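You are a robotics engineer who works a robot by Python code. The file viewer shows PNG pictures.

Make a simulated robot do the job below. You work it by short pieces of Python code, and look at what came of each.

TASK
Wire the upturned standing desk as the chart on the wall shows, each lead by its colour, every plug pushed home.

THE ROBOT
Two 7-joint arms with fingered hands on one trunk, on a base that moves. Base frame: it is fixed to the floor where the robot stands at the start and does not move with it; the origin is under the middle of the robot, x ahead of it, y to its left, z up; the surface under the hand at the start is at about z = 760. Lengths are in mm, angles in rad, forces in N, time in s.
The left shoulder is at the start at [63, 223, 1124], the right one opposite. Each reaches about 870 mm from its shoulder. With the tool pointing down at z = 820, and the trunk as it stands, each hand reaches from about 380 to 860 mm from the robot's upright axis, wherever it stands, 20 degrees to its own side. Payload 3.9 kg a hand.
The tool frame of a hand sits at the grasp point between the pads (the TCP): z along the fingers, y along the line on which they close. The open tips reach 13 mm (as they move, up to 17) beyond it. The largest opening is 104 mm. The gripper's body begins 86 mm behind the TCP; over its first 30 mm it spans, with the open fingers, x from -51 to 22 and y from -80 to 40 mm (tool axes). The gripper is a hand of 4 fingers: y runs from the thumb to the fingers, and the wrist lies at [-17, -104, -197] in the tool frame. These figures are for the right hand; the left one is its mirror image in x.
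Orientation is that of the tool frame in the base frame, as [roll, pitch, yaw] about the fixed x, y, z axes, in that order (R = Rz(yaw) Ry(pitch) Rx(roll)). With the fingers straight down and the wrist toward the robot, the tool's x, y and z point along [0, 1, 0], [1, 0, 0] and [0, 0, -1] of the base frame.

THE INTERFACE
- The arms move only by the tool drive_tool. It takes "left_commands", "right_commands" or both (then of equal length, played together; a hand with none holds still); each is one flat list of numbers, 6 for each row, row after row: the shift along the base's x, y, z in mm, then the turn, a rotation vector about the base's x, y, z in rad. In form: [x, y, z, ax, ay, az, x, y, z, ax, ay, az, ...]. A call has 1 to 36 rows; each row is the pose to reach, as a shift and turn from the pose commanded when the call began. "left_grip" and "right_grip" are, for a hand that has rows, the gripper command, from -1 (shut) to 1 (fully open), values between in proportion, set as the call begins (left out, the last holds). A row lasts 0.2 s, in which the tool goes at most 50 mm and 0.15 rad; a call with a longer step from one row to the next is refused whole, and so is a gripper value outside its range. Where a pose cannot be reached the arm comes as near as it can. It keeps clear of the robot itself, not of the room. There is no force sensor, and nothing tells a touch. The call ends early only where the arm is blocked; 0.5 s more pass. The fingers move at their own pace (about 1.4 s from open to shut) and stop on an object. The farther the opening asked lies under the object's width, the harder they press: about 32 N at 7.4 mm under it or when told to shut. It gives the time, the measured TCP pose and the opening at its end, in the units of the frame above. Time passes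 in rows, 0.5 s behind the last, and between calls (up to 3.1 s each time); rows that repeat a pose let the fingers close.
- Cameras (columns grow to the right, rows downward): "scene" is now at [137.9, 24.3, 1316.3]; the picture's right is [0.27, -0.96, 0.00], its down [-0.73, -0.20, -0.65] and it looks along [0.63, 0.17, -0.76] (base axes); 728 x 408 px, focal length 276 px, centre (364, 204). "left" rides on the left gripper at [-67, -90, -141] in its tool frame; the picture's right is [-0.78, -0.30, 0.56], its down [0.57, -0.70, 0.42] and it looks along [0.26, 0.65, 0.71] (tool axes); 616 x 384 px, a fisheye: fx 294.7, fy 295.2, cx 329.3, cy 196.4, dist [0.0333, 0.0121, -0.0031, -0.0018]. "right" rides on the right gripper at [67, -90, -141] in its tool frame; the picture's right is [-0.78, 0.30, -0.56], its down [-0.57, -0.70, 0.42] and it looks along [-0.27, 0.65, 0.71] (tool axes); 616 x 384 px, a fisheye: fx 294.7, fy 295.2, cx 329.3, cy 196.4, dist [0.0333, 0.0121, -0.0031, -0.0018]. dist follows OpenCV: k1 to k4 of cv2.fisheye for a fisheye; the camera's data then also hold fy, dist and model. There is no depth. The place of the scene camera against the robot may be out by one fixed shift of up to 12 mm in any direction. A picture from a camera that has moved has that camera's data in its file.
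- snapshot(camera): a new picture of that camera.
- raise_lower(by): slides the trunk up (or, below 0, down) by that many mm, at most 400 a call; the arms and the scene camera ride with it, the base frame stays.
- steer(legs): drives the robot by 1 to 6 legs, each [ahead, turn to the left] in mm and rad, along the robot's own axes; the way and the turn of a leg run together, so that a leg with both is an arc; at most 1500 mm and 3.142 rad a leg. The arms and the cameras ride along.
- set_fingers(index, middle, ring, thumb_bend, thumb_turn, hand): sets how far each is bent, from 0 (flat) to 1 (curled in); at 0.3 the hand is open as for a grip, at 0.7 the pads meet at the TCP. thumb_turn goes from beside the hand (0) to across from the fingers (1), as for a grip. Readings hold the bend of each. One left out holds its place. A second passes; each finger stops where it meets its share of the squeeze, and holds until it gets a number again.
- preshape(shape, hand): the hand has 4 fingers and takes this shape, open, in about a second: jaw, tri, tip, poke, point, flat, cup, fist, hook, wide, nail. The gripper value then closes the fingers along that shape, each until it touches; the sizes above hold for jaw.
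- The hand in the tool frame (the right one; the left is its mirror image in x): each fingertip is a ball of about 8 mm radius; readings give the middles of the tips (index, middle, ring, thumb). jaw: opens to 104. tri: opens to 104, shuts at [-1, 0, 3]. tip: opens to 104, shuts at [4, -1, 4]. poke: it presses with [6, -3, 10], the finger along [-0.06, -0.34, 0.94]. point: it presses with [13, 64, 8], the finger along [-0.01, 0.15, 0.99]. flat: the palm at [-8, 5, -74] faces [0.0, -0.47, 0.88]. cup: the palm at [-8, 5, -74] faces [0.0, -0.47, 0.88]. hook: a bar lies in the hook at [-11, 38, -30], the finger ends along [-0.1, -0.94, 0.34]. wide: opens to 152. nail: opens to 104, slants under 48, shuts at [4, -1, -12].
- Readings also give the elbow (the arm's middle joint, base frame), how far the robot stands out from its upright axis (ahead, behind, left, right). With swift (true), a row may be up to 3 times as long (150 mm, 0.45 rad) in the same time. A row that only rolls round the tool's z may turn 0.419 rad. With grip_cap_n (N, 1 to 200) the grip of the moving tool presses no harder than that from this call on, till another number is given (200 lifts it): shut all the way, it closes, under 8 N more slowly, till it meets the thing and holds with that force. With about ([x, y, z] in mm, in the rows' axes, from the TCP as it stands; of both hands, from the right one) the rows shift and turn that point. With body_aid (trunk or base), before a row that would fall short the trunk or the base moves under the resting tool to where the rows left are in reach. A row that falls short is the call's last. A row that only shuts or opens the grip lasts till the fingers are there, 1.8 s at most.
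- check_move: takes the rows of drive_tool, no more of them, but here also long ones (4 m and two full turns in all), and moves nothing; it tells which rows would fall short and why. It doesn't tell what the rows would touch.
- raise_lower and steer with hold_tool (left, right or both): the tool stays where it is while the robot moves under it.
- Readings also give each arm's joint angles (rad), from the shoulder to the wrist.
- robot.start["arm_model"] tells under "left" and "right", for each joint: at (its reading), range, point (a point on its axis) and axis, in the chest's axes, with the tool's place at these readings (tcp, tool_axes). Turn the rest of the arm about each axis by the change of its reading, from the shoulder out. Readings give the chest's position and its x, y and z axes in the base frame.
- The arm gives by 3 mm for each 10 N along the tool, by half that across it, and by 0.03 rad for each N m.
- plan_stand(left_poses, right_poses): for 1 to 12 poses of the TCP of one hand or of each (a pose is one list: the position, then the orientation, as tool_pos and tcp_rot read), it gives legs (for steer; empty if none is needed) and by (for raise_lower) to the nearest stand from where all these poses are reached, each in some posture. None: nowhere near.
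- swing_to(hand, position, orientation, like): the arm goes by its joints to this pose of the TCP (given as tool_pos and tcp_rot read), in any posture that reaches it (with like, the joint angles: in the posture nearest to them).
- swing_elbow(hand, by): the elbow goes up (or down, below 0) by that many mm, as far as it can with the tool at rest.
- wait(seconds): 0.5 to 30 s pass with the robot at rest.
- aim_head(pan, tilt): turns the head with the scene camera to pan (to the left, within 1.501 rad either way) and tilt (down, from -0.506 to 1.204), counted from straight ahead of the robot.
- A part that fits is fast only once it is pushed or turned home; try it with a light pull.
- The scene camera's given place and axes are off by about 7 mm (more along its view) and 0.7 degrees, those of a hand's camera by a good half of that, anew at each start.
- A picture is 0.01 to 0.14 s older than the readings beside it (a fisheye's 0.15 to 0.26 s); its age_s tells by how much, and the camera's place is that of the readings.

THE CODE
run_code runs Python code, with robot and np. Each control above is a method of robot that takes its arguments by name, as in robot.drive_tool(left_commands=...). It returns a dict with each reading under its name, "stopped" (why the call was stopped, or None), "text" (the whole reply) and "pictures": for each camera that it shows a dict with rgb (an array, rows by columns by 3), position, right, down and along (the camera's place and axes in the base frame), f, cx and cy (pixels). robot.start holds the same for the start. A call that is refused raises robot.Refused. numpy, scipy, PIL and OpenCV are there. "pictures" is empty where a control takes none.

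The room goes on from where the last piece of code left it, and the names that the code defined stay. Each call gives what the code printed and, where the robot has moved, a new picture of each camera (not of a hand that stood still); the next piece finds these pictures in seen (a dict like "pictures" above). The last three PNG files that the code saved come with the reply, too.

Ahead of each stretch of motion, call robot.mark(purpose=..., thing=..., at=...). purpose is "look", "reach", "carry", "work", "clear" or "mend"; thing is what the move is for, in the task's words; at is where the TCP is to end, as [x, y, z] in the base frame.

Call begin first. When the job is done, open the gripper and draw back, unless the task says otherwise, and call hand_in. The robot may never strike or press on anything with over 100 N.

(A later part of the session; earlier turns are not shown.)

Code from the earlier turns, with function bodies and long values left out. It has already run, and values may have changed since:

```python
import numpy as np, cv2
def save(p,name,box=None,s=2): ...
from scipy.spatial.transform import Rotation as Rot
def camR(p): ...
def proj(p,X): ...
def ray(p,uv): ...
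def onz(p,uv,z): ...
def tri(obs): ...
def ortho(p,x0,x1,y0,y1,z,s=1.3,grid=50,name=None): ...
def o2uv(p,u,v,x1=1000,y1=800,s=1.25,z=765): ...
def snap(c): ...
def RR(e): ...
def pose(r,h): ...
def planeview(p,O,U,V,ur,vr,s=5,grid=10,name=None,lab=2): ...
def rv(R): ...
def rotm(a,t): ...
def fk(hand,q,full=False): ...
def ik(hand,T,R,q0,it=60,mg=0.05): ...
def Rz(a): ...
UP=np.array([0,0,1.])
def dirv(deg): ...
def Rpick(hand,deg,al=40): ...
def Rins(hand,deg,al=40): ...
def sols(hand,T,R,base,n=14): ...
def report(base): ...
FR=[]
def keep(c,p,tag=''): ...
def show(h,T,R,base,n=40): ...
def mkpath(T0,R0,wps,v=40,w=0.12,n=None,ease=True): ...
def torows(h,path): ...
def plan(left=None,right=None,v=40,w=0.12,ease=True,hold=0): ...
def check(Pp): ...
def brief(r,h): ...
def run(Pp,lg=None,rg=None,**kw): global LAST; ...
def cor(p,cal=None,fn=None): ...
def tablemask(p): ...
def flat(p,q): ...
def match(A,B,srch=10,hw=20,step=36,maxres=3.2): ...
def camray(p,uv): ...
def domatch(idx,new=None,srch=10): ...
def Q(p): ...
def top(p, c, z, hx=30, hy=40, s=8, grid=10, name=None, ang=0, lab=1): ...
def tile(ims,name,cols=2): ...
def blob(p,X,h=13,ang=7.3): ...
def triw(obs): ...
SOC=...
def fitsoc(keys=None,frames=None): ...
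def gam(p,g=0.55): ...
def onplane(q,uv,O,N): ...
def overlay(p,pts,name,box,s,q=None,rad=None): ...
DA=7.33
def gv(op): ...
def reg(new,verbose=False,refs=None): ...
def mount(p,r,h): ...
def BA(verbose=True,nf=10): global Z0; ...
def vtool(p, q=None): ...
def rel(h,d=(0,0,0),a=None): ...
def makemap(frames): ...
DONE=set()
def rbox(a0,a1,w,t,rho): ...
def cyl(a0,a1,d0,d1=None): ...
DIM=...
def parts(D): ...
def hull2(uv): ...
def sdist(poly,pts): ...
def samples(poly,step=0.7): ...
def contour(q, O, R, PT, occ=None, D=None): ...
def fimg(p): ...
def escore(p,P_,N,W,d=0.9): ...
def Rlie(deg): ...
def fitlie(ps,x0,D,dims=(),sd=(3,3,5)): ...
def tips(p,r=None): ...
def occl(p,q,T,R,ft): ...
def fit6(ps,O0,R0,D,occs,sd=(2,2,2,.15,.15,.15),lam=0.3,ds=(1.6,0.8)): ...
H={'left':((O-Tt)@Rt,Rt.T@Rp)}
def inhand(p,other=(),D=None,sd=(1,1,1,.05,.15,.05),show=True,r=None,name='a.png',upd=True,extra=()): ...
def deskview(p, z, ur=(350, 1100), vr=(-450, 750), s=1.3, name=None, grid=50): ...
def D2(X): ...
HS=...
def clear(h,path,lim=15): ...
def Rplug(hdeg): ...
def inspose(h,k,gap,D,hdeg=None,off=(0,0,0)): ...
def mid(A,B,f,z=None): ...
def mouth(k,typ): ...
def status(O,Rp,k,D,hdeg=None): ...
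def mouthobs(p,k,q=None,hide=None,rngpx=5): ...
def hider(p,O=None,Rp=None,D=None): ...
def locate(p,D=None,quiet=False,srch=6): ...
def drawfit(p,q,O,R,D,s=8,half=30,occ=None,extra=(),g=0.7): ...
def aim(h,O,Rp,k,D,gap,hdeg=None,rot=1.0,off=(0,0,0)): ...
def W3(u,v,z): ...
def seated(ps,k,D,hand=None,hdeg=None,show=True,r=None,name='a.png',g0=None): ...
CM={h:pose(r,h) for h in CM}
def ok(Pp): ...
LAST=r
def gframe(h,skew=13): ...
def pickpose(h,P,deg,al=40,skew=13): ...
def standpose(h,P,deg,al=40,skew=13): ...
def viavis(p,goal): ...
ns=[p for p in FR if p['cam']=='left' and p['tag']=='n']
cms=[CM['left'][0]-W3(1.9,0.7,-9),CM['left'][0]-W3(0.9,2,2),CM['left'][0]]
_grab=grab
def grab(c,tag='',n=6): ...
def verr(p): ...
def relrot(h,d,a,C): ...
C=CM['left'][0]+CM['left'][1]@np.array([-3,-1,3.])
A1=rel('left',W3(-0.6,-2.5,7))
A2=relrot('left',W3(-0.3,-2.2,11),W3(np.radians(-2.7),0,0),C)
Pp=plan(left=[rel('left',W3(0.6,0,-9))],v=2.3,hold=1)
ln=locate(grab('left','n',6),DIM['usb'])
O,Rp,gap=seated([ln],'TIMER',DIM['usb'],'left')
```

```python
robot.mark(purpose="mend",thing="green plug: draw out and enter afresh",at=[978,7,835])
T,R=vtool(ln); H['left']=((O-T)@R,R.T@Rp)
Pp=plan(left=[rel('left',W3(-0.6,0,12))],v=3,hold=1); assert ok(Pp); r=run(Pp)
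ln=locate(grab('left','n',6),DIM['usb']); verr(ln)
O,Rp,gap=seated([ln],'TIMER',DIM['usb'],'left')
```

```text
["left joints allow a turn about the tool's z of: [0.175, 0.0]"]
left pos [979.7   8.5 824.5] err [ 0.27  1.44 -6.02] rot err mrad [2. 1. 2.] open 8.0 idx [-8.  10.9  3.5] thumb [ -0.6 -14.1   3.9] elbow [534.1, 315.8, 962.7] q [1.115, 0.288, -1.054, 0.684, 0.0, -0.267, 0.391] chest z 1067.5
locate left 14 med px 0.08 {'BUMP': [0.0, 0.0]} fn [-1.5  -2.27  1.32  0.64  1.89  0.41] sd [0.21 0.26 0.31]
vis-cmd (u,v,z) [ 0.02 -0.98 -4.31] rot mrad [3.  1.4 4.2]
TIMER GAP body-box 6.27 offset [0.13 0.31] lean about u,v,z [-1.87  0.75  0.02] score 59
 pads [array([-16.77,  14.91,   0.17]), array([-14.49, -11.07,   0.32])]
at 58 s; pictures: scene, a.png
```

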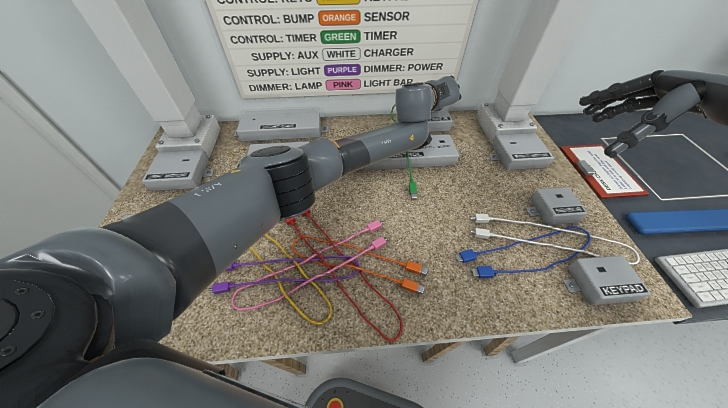

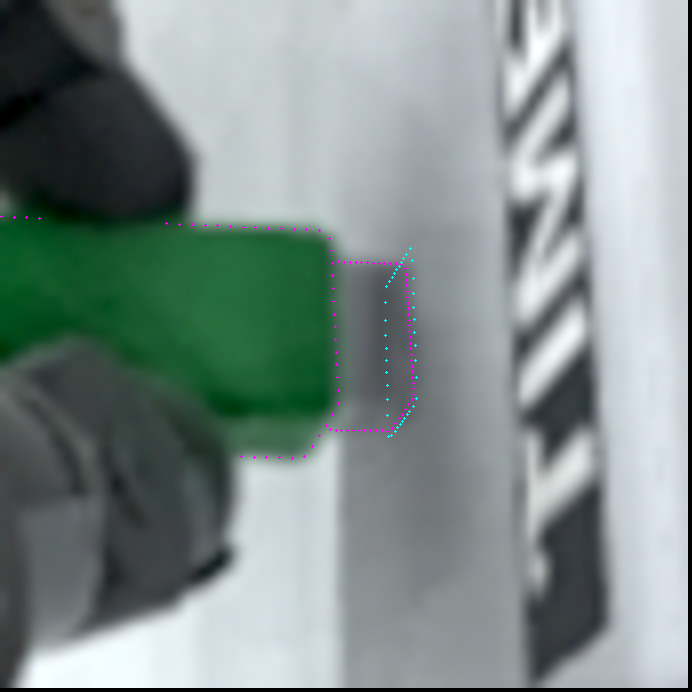

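```python
robot.mark(purpose="work",thing="green plug into TIMER",at=[978,6,816])
C=CM['left'][0]+CM['left'][1]@np.array([-3,-1,3.])
A1=rel('left',W3(0,0,-4.3)); A2=relrot('left',W3(0.6,0,-10.5),W3(np.radians(-5),0,0),C)
Pp=plan(left=[A1,A2],v=2.5,w=0.03,hold=1); clear('left',Pp['left'],25); assert ok(Pp); r=run(Pp)
ln=locate(grab('left','n',6),DIM['usb']); verr(ln)
O,Rp,gap=seated([ln],'TIMER',DIM['usb'],'left')
```

```text
clear left [(7.0, ('thIP', 'TIMER'), 6), (7.2, ('cam', 'CONTROL'), 6), (21.2, ('thMCP', 'TIMER'), 6), (22.6, ('idxDIP', 'TIMER'), 7)]
["left joints allow a turn about the tool's z of: [0.0, 0.0]"]
left pos [978.5   8.2 822.3] err [-1.48  0.69  2.33] rot err mrad [ 4. -8.  7.] open 7.9 idx [-8.  10.9  3.5] thumb [  1.4 -12.4   1.4] elbow [518.9, 305.6, 941.4] q [1.044, 0.216, -0.838, 0.616, -0.262, -0.175, 0.469] chest z 1067.7
locate left 10 med px 0.14 {} fn [-1.25 -0.54  1.14 -0.48  0.41 -0.6 ] sd [0.42 0.49 0.42]
vis-cmd (u,v,z) [-0.68 -0.58  3.83] rot mrad [ 0.1 -5.9  7.4]
TIMER GAP body-box 5.50 offset [0.05 0.3 ] lean about u,v,z [-4.13 -0.95 -0.17] score 58
 pads [array([-15.77,  15.27,  -0.59]), array([-15.73,  -9.93,   0.11])]
at 60 s; pictures: scene, left, a.png
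```

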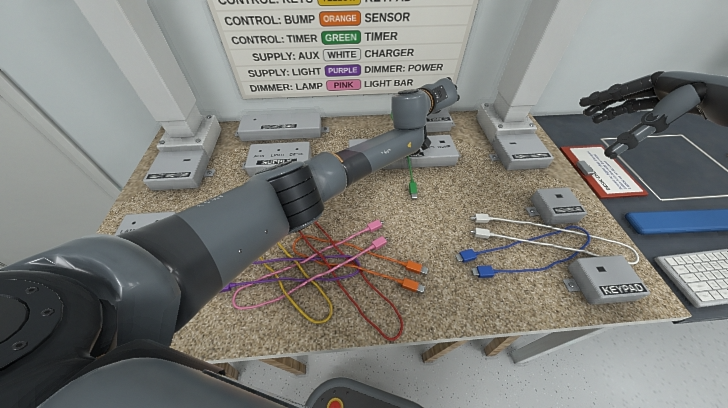

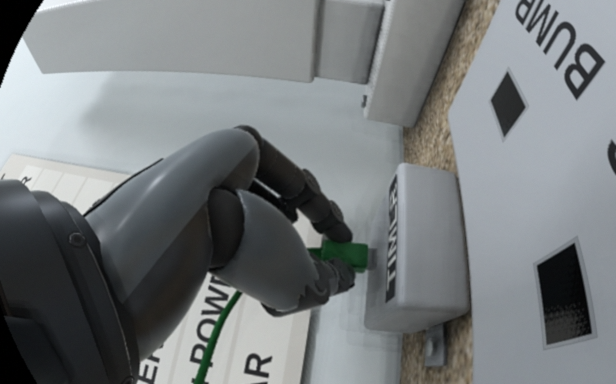

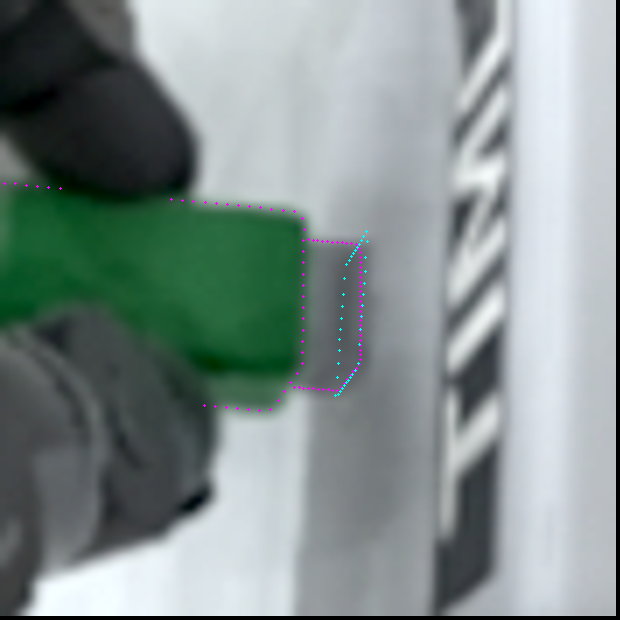

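```python
fr=[p for p in FR if p['cam']=='left' and p['tag'] in 'klmn']
for p in fr:
    T,R=vtool(p); print(p['tag'],D2(T))
ims=[]
for p in fr[1:]:
    im=planeview(Q(gam(p,0.6)),SOC['TIMER']-4*dirv(DA),-dirv(DA+90),-UP,(-14,14),(-18,4),12,2,None,2); ims.append(im)
tile(ims,'a.png',4)
```

```text
k [ 970.92 -126.07  844.46]
l [ 971.38 -123.17  836.71]
m [ 969.68 -124.56  830.98]
m [ 971.03 -123.83  826.94]
m [ 969.72 -122.91  821.04]
n [ 970.26 -122.07  817.64]
n [ 969.7  -123.19  818.15]
n [ 977.39 -111.83  828.55]
n [ 974.79 -116.93  830.43]
n [ 970.11 -119.93  824.66]
n [ 970.36 -121.84  822.94]
n [ 971.05 -120.98  823.4 ]
n [ 972.23 -119.27  825.52]
n [ 972.   -120.58  823.82]
n [ 972.35 -118.94  826.22]
n [ 972.25 -118.17  823.8 ]
at 60 s; pictures: a.png
```

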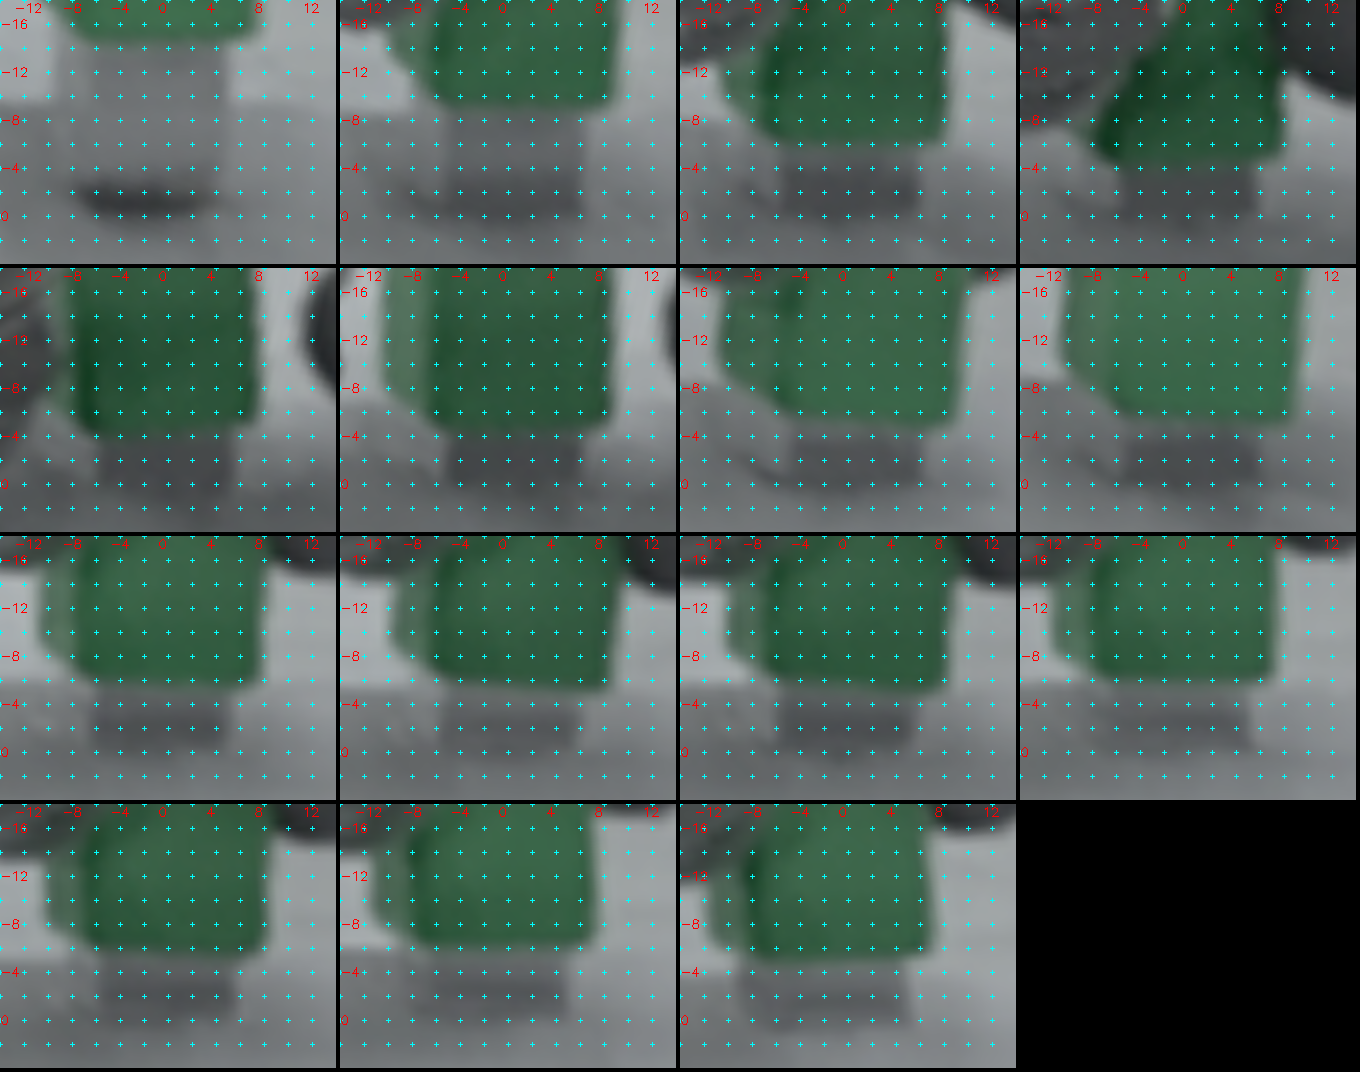

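```python
def about(h,P_true,p,d,a):
    # turn about a point seen in picture p (map frame), then shift
    T,R=vtool(p); C=CM[h][0]+(P_true-T); return relrot(h,d,a,C)
Pp=plan(left=[about('left',SOC['TIMER']+UP*8,ln,W3(-0.3,0,-1),W3(np.radians(3.5),0,np.radians(2.5)))],v=2.5,w=0.02,hold=1); assert ok(Pp); r=run(Pp)
ln=locate(grab('left','n',6),DIM['usb']); verr(ln)
O,Rp,gap=seated([ln],'TIMER',DIM['usb'],'left')
```

```text
["left joints allow a turn about the tool's z of: [0.0, 0.0]"]
left pos [979.6   6.4 822.1] err [-0.23 -0.02  3.15] rot err mrad [-3. -6.  5.] open 7.9 idx [-7.9 10.1  3.7] thumb [  1.4 -12.4   1.4] elbow [526.8, 302.0, 954.3] q [1.1, 0.239, -0.986, 0.621, -0.175, -0.264, 0.517] chest z 1066.3
locate left 13 med px 0.12 {} fn [-0.22 -0.48  0.55  0.09 -1.42 -1.53] sd [0.37 0.45 0.4 ]
vis-cmd (u,v,z) [-0.69 -1.35  4.99] rot mrad [-3.8 -6.9  2. ]
TIMER GAP body-box 5.77 offset [0.06 0.16] lean about u,v,z [-0.23 -0.83 -0.41] score 58
 pads [array([-15.51,  14.48,  -0.84]), array([-15.54,  -9.91,   0.93])]
at 61 s; pictures: scene, left, a.png
```

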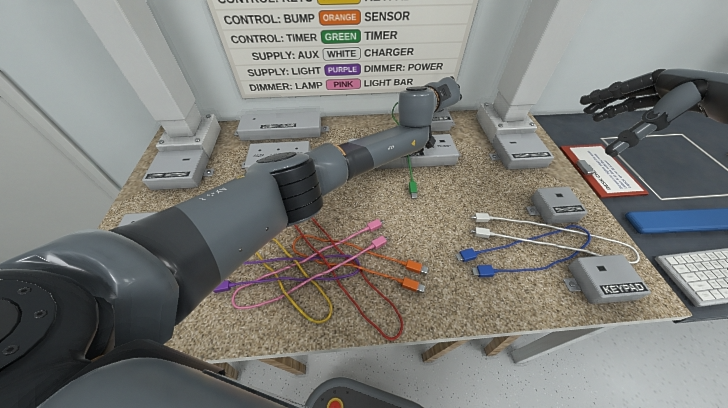

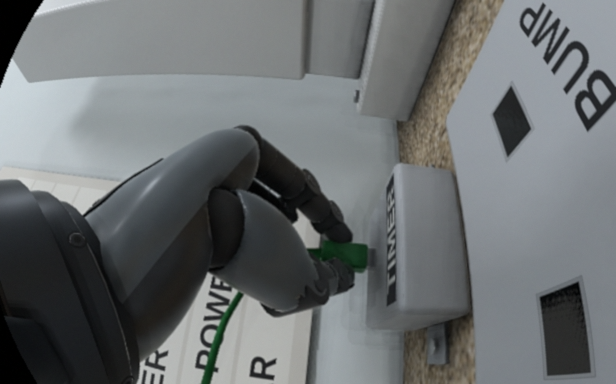

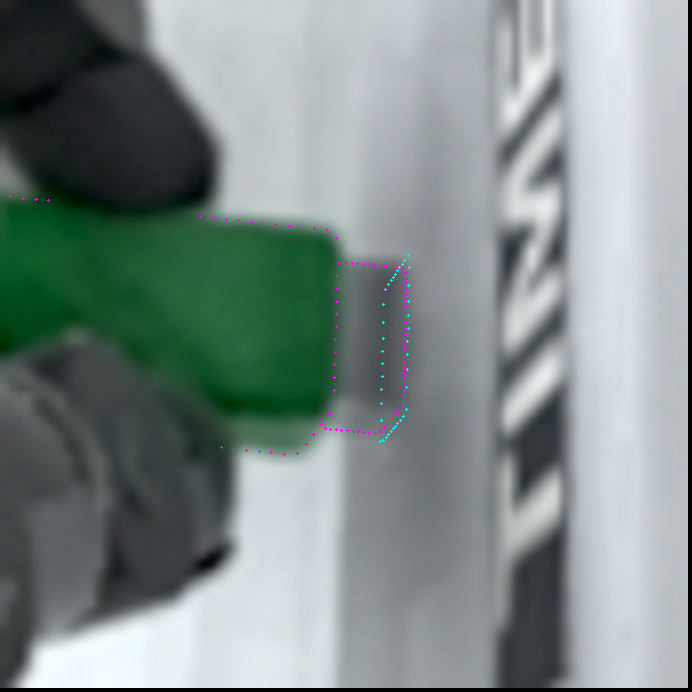

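```python
Pp=plan(left=[rel('left',W3(1.2,0.3,-6.5))],v=2,hold=1); clear('left',Pp['left'],15); assert ok(Pp); r=run(Pp,grip_cap_n=32)
ln=locate(grab('left','n',6),DIM['usb']); verr(ln)
O,Rp,gap=seated([ln],'TIMER',DIM['usb'],'left')
```

```text
clear left [(1.0, ('thIP', 'TIMER'), 5), (4.1, ('cam', 'CONTROL'), 4), (13.3, ('idxDIP', 'TIMER'), 4)]
["left joints allow a turn about the tool's z of: [0.0, 0.0]"]
left pos [978.8   5.7 820.9] err [-2.18 -1.17  8.45] rot err mrad [ -3. -11.   4.] open 7.7 idx [-7.9 10.1  3.7] thumb [  3.5 -13.9   1.8] elbow [524.9, 299.6, 953.2] q [1.098, 0.22, -0.965, 0.586, -0.215, -0.244, 0.532] chest z 1065.4
locate left 12 med px 0.07 {} fn [-0.74 -1.45  1.71 -1.04 -0.22 -0.84] sd [0.37 0.46 0.39]
vis-cmd (u,v,z) [-1.7  -2.47 10.27] rot mrad [-7.5 -8.   4.4]
TIMER GAP body-box 5.64 offset [0.02 0.24] lean about u,v,z [ 0.9  -1.49 -0.03] score 56
 pads [array([-14.75,  15.  ,  -1.23]), array([-14.82, -11.63,  -0.75])]
at 63 s; pictures: scene, a.png
```

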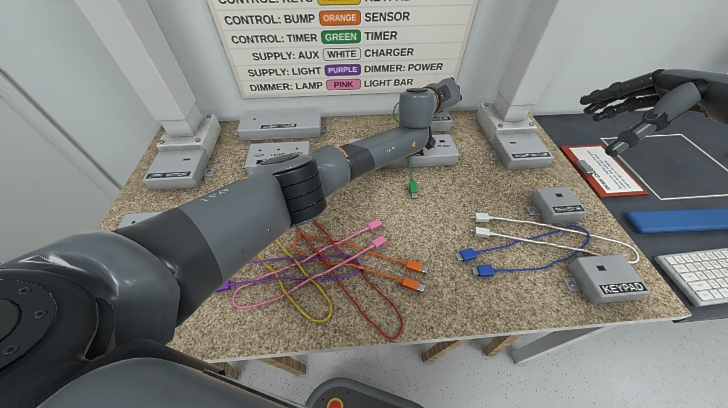

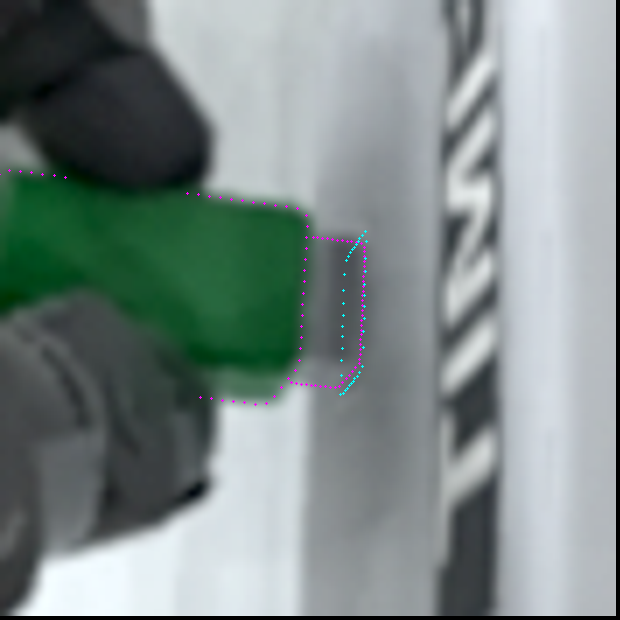

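```python
robot.mark(purpose="clear",thing="green plug in TIMER",at=[940,0,870])
r=run(plan(left=[rel('left',W3(-1.4,-0.8,10))],v=5))
r=run(plan(left=[rel('left')]),lg=gv(32))
Pp=plan(left=[rel('left',W3(-22,0,20))],v=15,hold=1); r=run(Pp)
ln=locate(grab('left','n',6),DIM['usb']); verr(ln)
O,Rp,gap=seated([ln],'TIMER',DIM['usb'],'left')
```

```text
["left joints allow a turn about the tool's z of: [0.0, 0.0]"]
left pos [979.8   5.7 822.6] err [ 0.11 -0.2   0.15] rot err mrad [-3. -1.  6.] open 7.3 idx [-7.9 10.1  3.7] thumb [  2.2 -12.9   1.5] elbow [528.9, 304.0, 954.0] q [1.101, 0.243, -0.993, 0.628, -0.159, -0.271, 0.508] chest z 1065.1
["left joints allow a turn about the tool's z of: [0.0, 0.0]"]
left pos [978.6   4.3 820.5] err [-1.09 -1.6  -1.95] rot err mrad [-1. -1.  4.] open 35.0 idx [-9.  23.5  3.2] thumb [  0.7 -26.4   2.8] elbow [527.2, 303.0, 955.3] q [1.1, 0.239, -0.99, 0.627, -0.166, -0.271, 0.511] chest z 1066.0
["left joints allow a turn about the tool's z of: [0.349, -1.047]"]
left pos [957.5   0.2 841.7] err [-0.37 -2.89 -0.75] rot err mrad [-0. -2.  4.] open 34.9 idx [-9.  23.5  3.2] thumb [  0.7 -26.4   2.8] elbow [533.0, 333.5, 955.9] q [1.066, 0.342, -1.021, 0.883, -0.077, -0.421, 0.461] chest z 1066.1
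locate left 30 med px 0.15 {'KEYS': [0.1, 0.1], 'BUMP': [-0.1, -0.0]} fn [-0.83 -1.4   0.59 -0.   -0.94  3.6 ] sd [0.1  0.06 0.1 ]
vis-cmd (u,v,z) [ 0.43 -3.   -0.27] rot mrad [-1.7 -0.5  5.9]
TIMER GAP body-box 5.02 offset [-0.02 -0.22] lean about u,v,z [1.93 1.03 0.21] score 62
 pads [array([-39.4 ,  27.18,  19.24]), array([-27.07, -21.74,  25.46])]
at 67 s; pictures: scene, left, a.png
```

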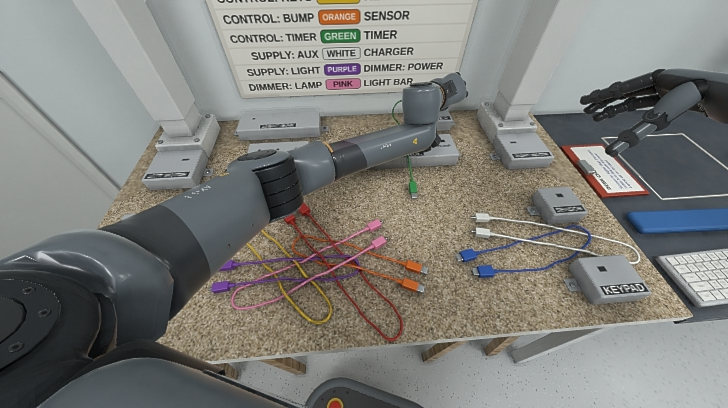

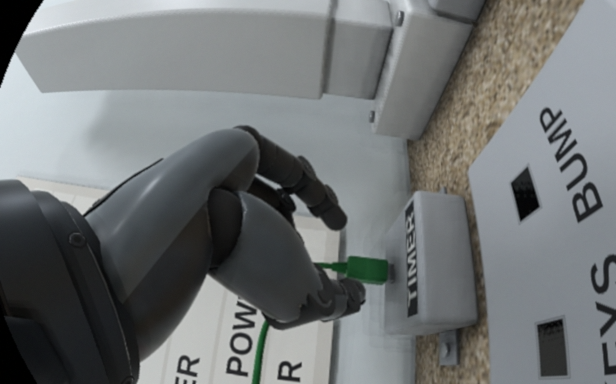

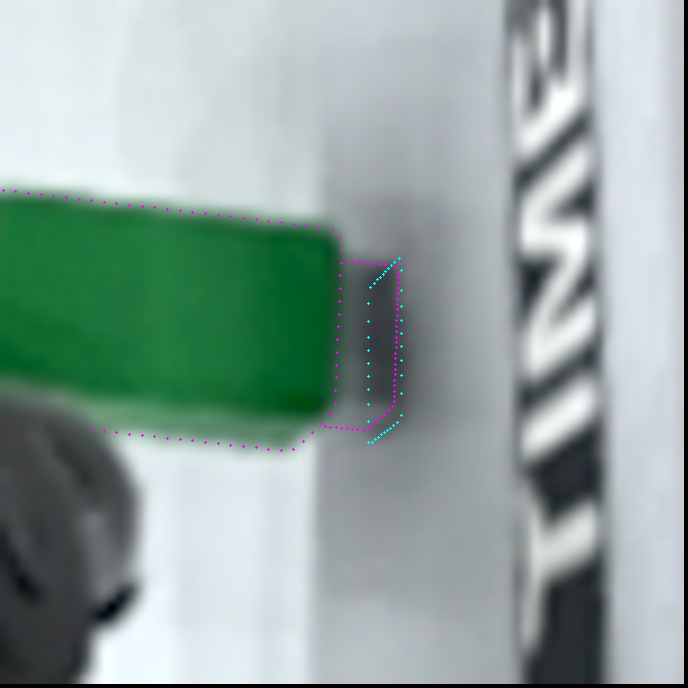

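```python
DONE.add('TIMER')
rn=locate(grab('right','n',8)); sn=locate(grab('scene','n',8))
c=np.array([*(690*dirv(DA)-20*dirv(DA+90))[:2],0])
tile([top(rn,c,770,70,50,6,ang=DA,lab=2),top(sn,c,770,70,50,6,ang=DA,lab=2)],'a.png')
save(rn,'b.png',(100,60,330,330),5)
```

```text
locate right 316 med px 0.04 3 fn [ 1.29  1.13  1.23 -0.97  0.54 -1.64] sd [0.19 0.16 0.16]
locate scene 410 med px 0.04 0 fn [-0.37  0.69  0.64  0.77  0.74  0.04] sd [0.22 0.26 0.15]
at 67 s; pictures: a.png, b.png
```

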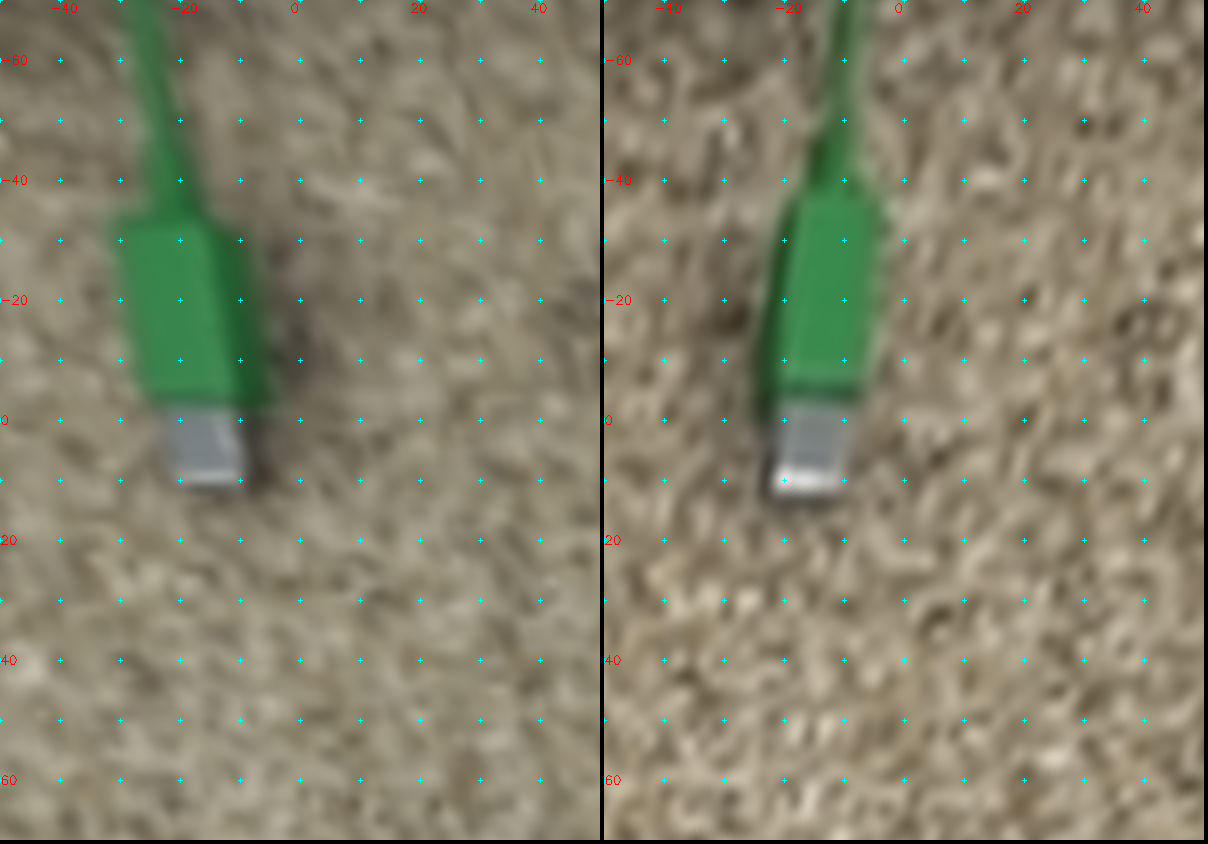

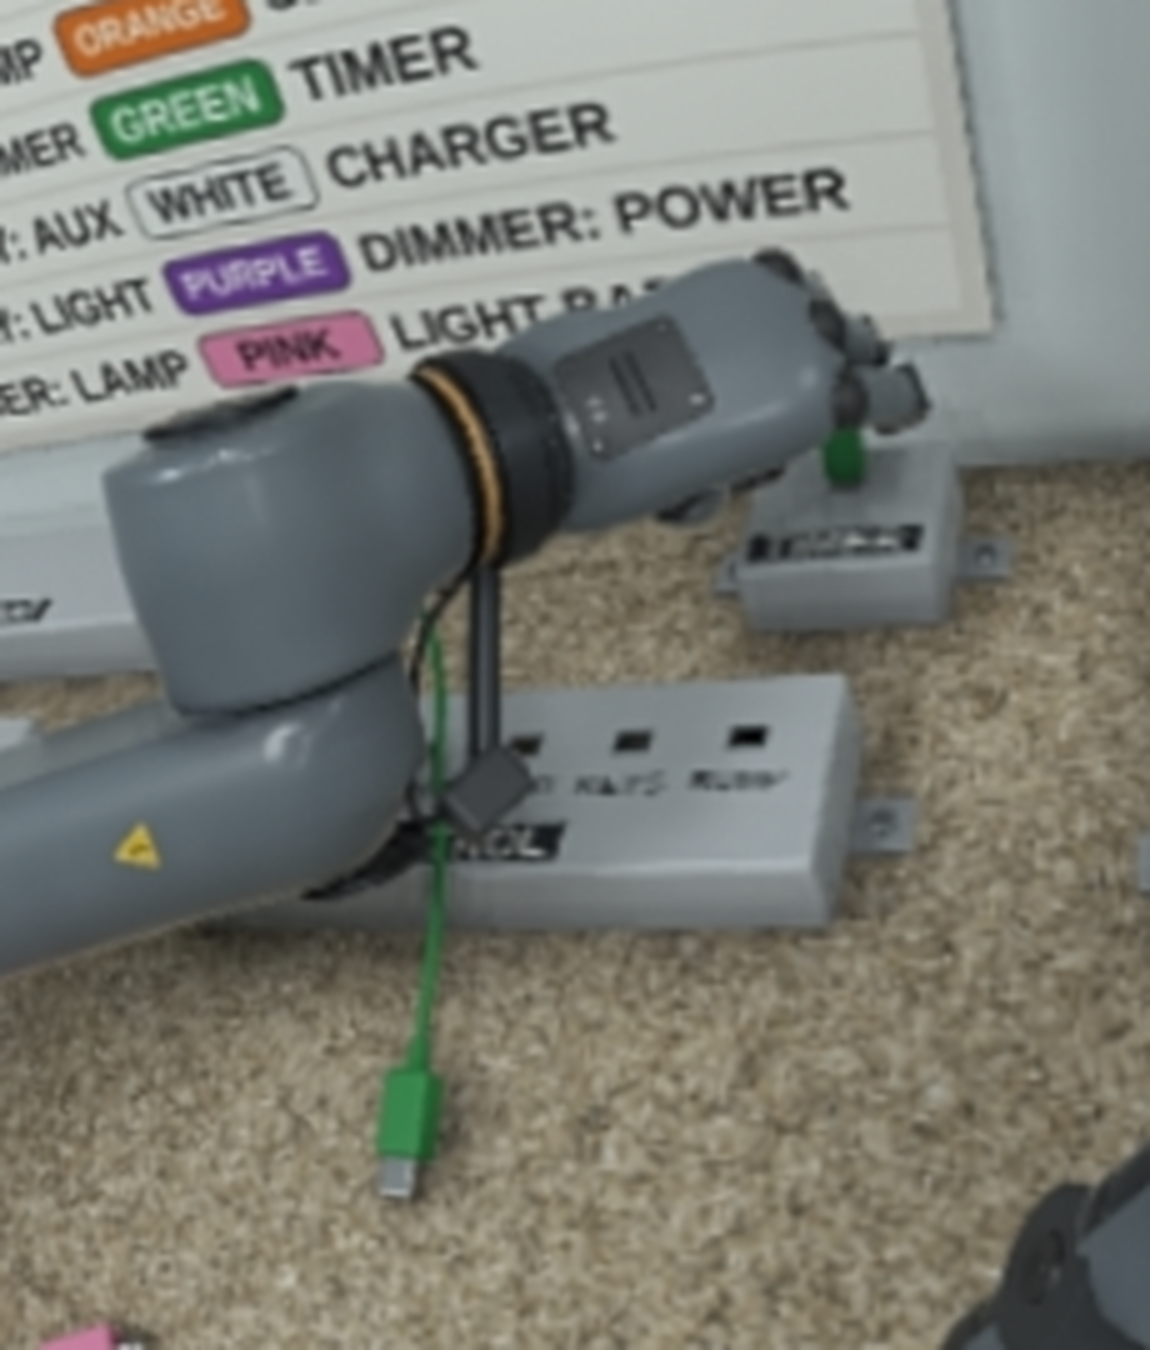

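```python
HS['wrist']=([17,-104,-197],85)
def Rfull(deg,pitch=0,roll=0): return Rlie(deg)@Rot.from_euler('y',np.radians(pitch)).as_matrix()@Rot.from_euler('x',np.radians(roll)).as_matrix()
def descr(O,Rp):
    a=Rp[:,0]; deg=np.degrees(np.arctan2(a[1],a[0])); pitch=np.degrees(np.arcsin(-a[2])); M=Rfull(deg,pitch).T@Rp; roll=np.degrees(np.arctan2(M[2,1],M[1,1]))
    print('O',O,'desk',D2(O),'dir %.1f pitch(nose down) %.1f roll %.1f'%(deg,pitch,roll)); return deg,pitch,roll
res=[]
for roll in (0,90):
    O,Rp,s_=fit6([rn,sn],c+W3(3,15.5,770),Rfull(187,20,roll),DIM['usb'],[None,None],sd=(4,4,4,.4,.4,.4),ds=(2,1.2,.8)); descr(O,Rp); print(s_); res.append((O,Rp))
tile([drawfit(p,Q(p),O,Rp,DIM['usb'],14,20) for O,Rp in res for p in (rn,sn)],'a.png')
```

```text
O [686.33  83.81 772.05] desk [691.41  -4.44 772.05] dir -173.6 pitch(nose down) 8.9 roll -1.1
59.664983373096156
O [686.92  83.95 771.38] desk [692.02  -4.38 771.38] dir -173.7 pitch(nose down) 13.0 roll 79.6
60.07577263079404
at 67 s; pictures: a.png
```

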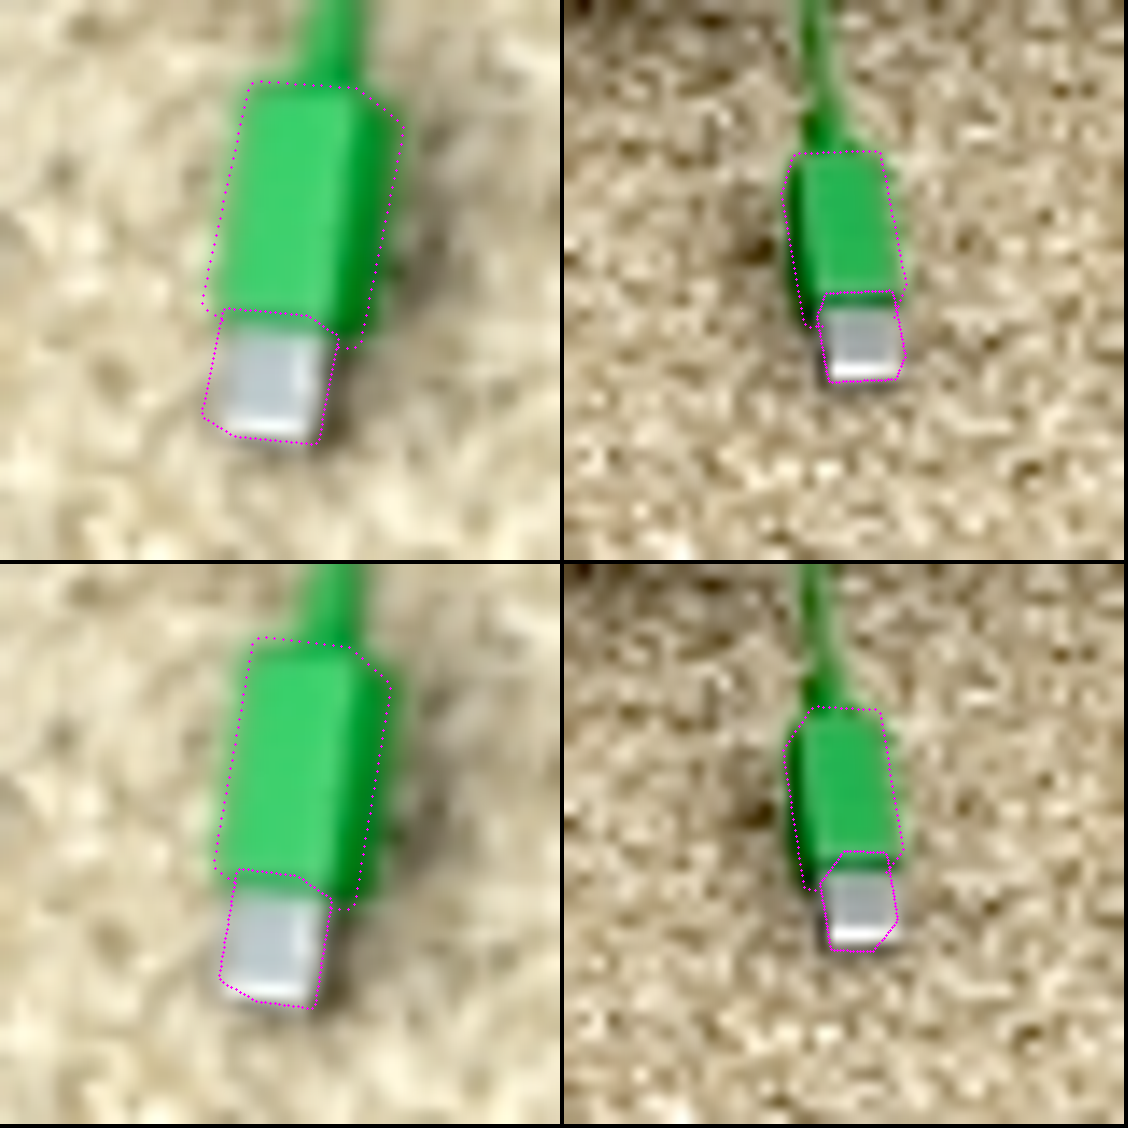

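```python
def DP(u,v,z): return W3(u,v,z)
g1=pickpose('left',DP(745,-5,880),DA+180,25,20)
A1=rel('left',W3(-35,0,40))
Pp=plan(left=[A1,mid(A1,g1,0.5,915),g1],v=35,w=0.13,hold=1); print(len(Pp['left'])); clear('left',Pp['left'],25)
fin=pickpose('left',DP(708,-4,776),DA+180,30,20); clear('left',[fin],25)
ok({'left':Pp['left']+[fin]})
```

```text
15
clear left []
clear left [(5.9, ('ringPIP', 'CONTROL'), 0), (14.8, ('idxDIP', 'desk'), 0), (16.5, ('ringDIP', 'CONTROL'), 0), (18.6, ('palm2', 'CONTROL'), 0), (20.3, ('ringPIP', 'desk'), 0), (23.5, ('midPIP', 'desk'), 0)]
at 67 s; pictures: scene
```

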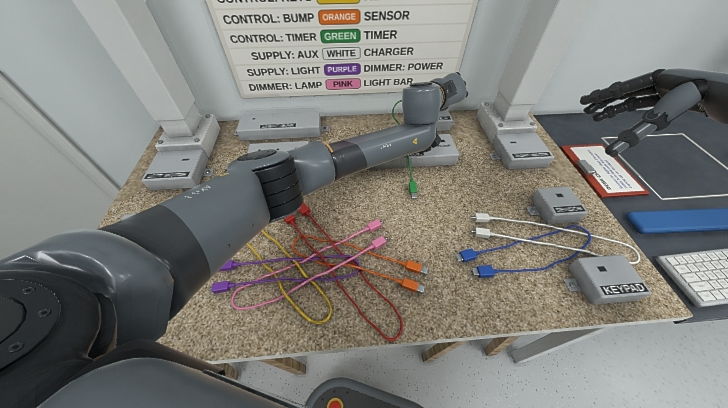

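```python
robot.mark(purpose="reach",thing="green lead, second plug",at=[703,86,776])
def run(Pp,lg=None,rg=None,**kw):
    global LAST
    a={h+'_commands':torows(h,p) for h,p in Pp.items()}
    if lg is not None: a['left_grip']=float(lg)
    if rg is not None: a['right_grip']=float(rg)
    r=robot.drive_tool(**a,**kw); LAST=r
    extra=[l for l in r['text'].split('\n') if not l.startswith(('time','left_','right_','trunk travel','robot x','stands out','chest ','head pan','left joints allow','right joints allow'))]
    bad=bool(r['stopped']) or any('out of reach' in l for l in extra)
    if extra or r['stopped']: print('!!',r['stopped'],extra)
    for h,p in Pp.items():
        CM[h]=p[-1]; brief(r,h)
        if bad: CM[h]=pose(r,h)
    if bad: raise RuntimeError('move ended early')
    return r
r=run(Pp,lg=gv(30))
lo=locate(grab('left','o')); ro=locate(grab('right','o',8)); so=locate(grab('scene','o',8))
save(ro,'b.png',(100,60,330,330),5)
tile([top(p,c,772,50,40,6,ang=DA,lab=2) for p in (lo,ro,so)],'a.png',3)
```

```text
left pos [745.1  87.4 881. ] err [ 0.94 -3.6  -0.78] rot err mrad [ 5. -7.  6.] open 29.8 idx [-9.1 20.9  4.9] thumb [ -0.2 -24.5   2.7] elbow [544.5, 444.9, 995.1] q [1.031, 0.735, -0.684, 1.485, 1.58, -1.356, 0.094] chest z 1066.4
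locate left 250 med px 0.12 3 fn [ -0.59  -4.03  -0.53   0.78 -22.85  -1.38] sd [0.24 0.13 0.14]
locate right 345 med px 0.04 3 fn [ 1.36  0.93  1.07 -0.91  0.74 -1.64] sd [0.18 0.15 0.15]
locate scene 588 med px 0.04 0 fn [-0.31  0.74  0.73  0.54  0.9  -0.09] sd [0.18 0.19 0.13]
at 70 s; pictures: scene, left, b.png, a.png
```

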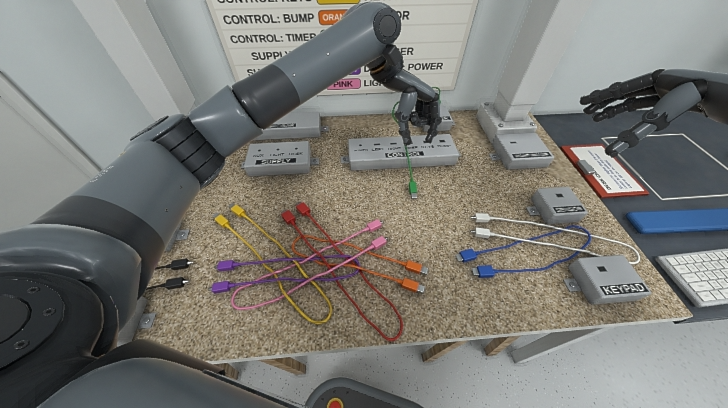

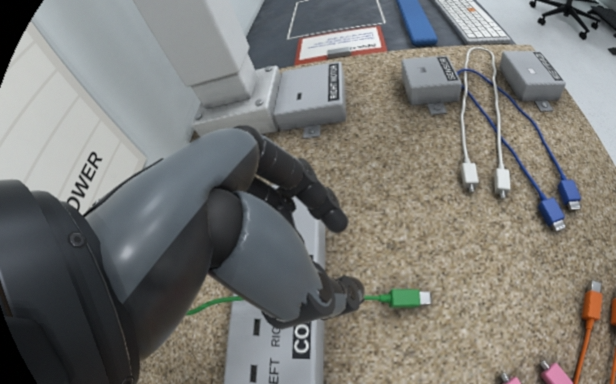

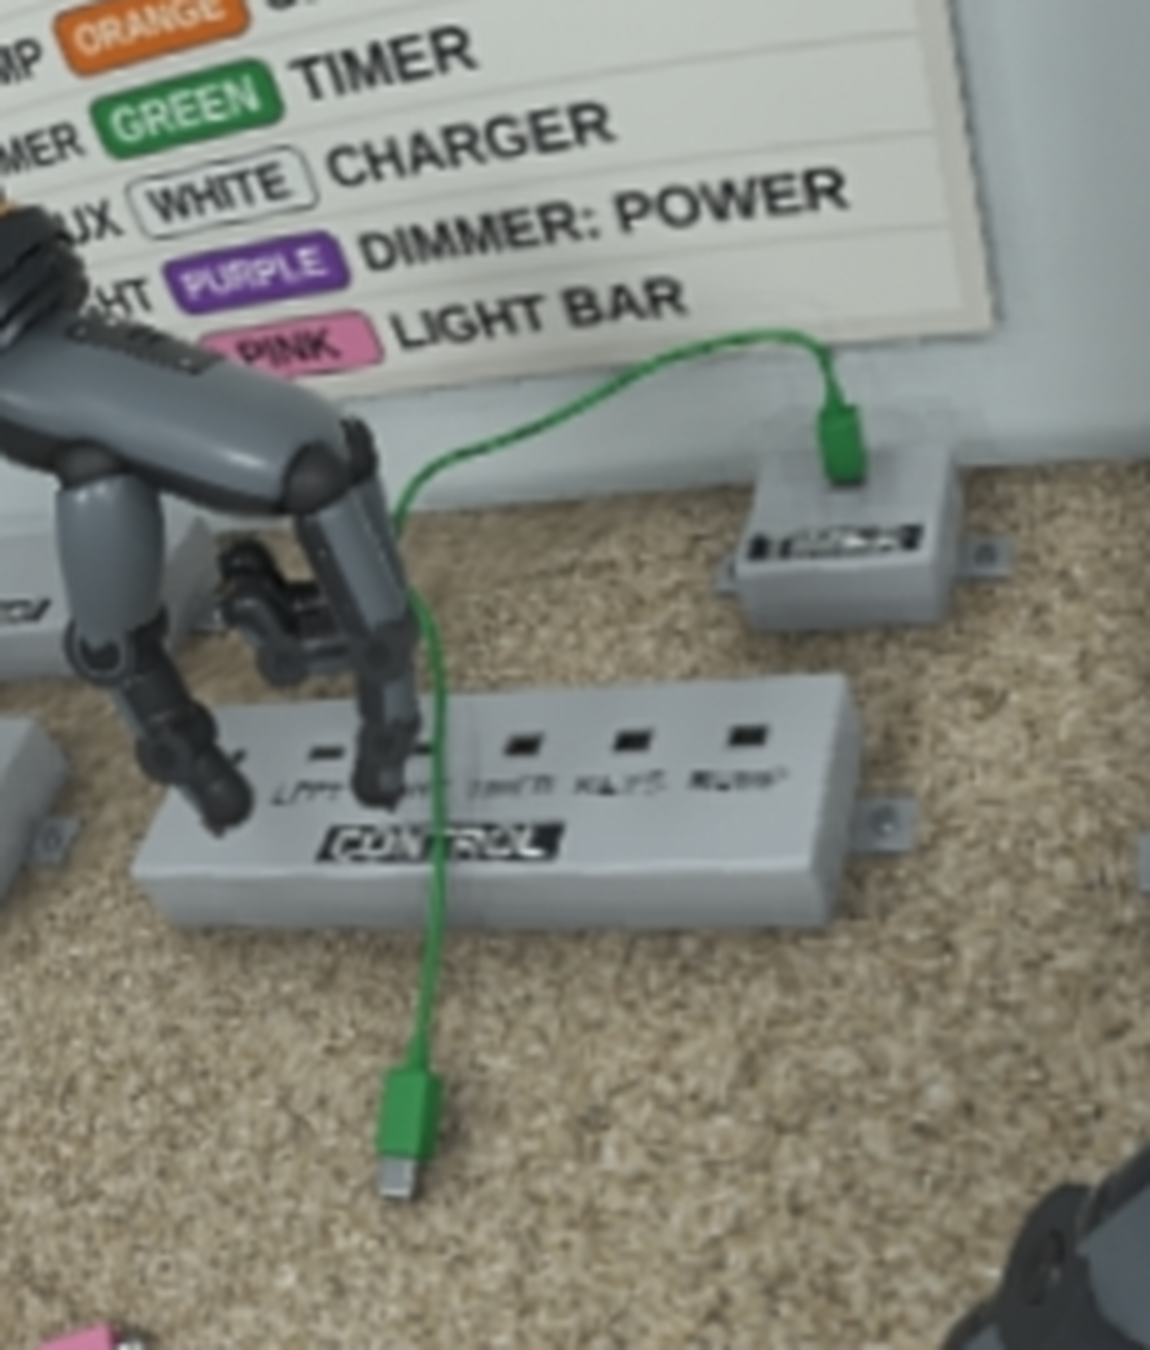

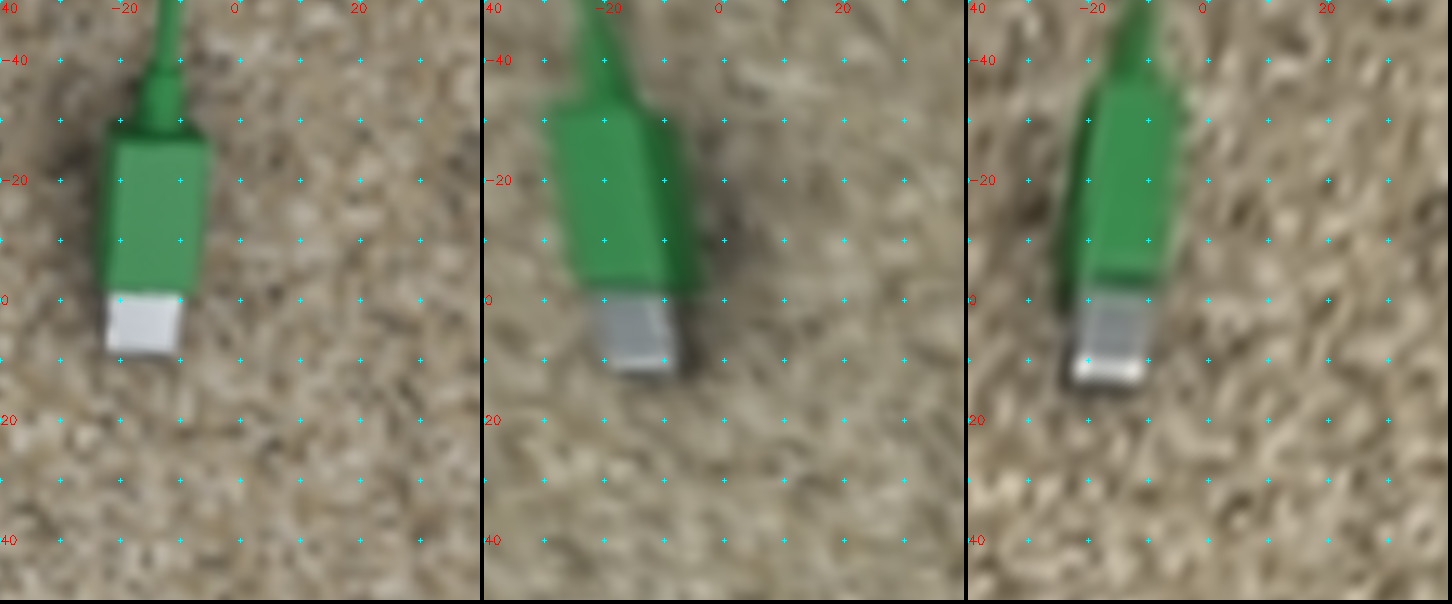

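```python
lo['loose']=10; locate(lo); locate(lo); verr(lo)
print(lo['position'],snap('left')['position'])
O,Rp,s_=fit6([lo,ro,so],res[0][0],Rfull(187,12,0),DIM['usb'],[None]*3,sd=(4,4,4,.4,.4,.4),ds=(1.5,.8)); descr(O,Rp); print(s_)
tile([drawfit(p,Q(p),O,Rp,DIM['usb'],s,h) for p,s,h in ((lo,8,32),(ro,13,20),(so,16,16))],'a.png',3)
```

```text
locate left 317 med px 0.11 3 fn [ -2.51  -4.66   0.24   3.32 -28.9   -0.5 ] sd [0.12 0.1  0.09]
locate left 317 med px 0.11 3 fn [ -2.52  -4.66   0.24   3.32 -28.92  -0.49] sd [0.12 0.1  0.09]
vis-cmd (u,v,z) [ 1.77 -7.48  0.92] rot mrad [  1.  -34.8   6.6]
[ 708.8  148.9 1047.3] [ 708.8  148.9 1047.3]
O [687.25  83.91 771.14] desk [692.34  -4.46 771.14] dir -173.8 pitch(nose down) 12.5 roll 2.1
58.95872910893744
at 70 s; pictures: a.png
```

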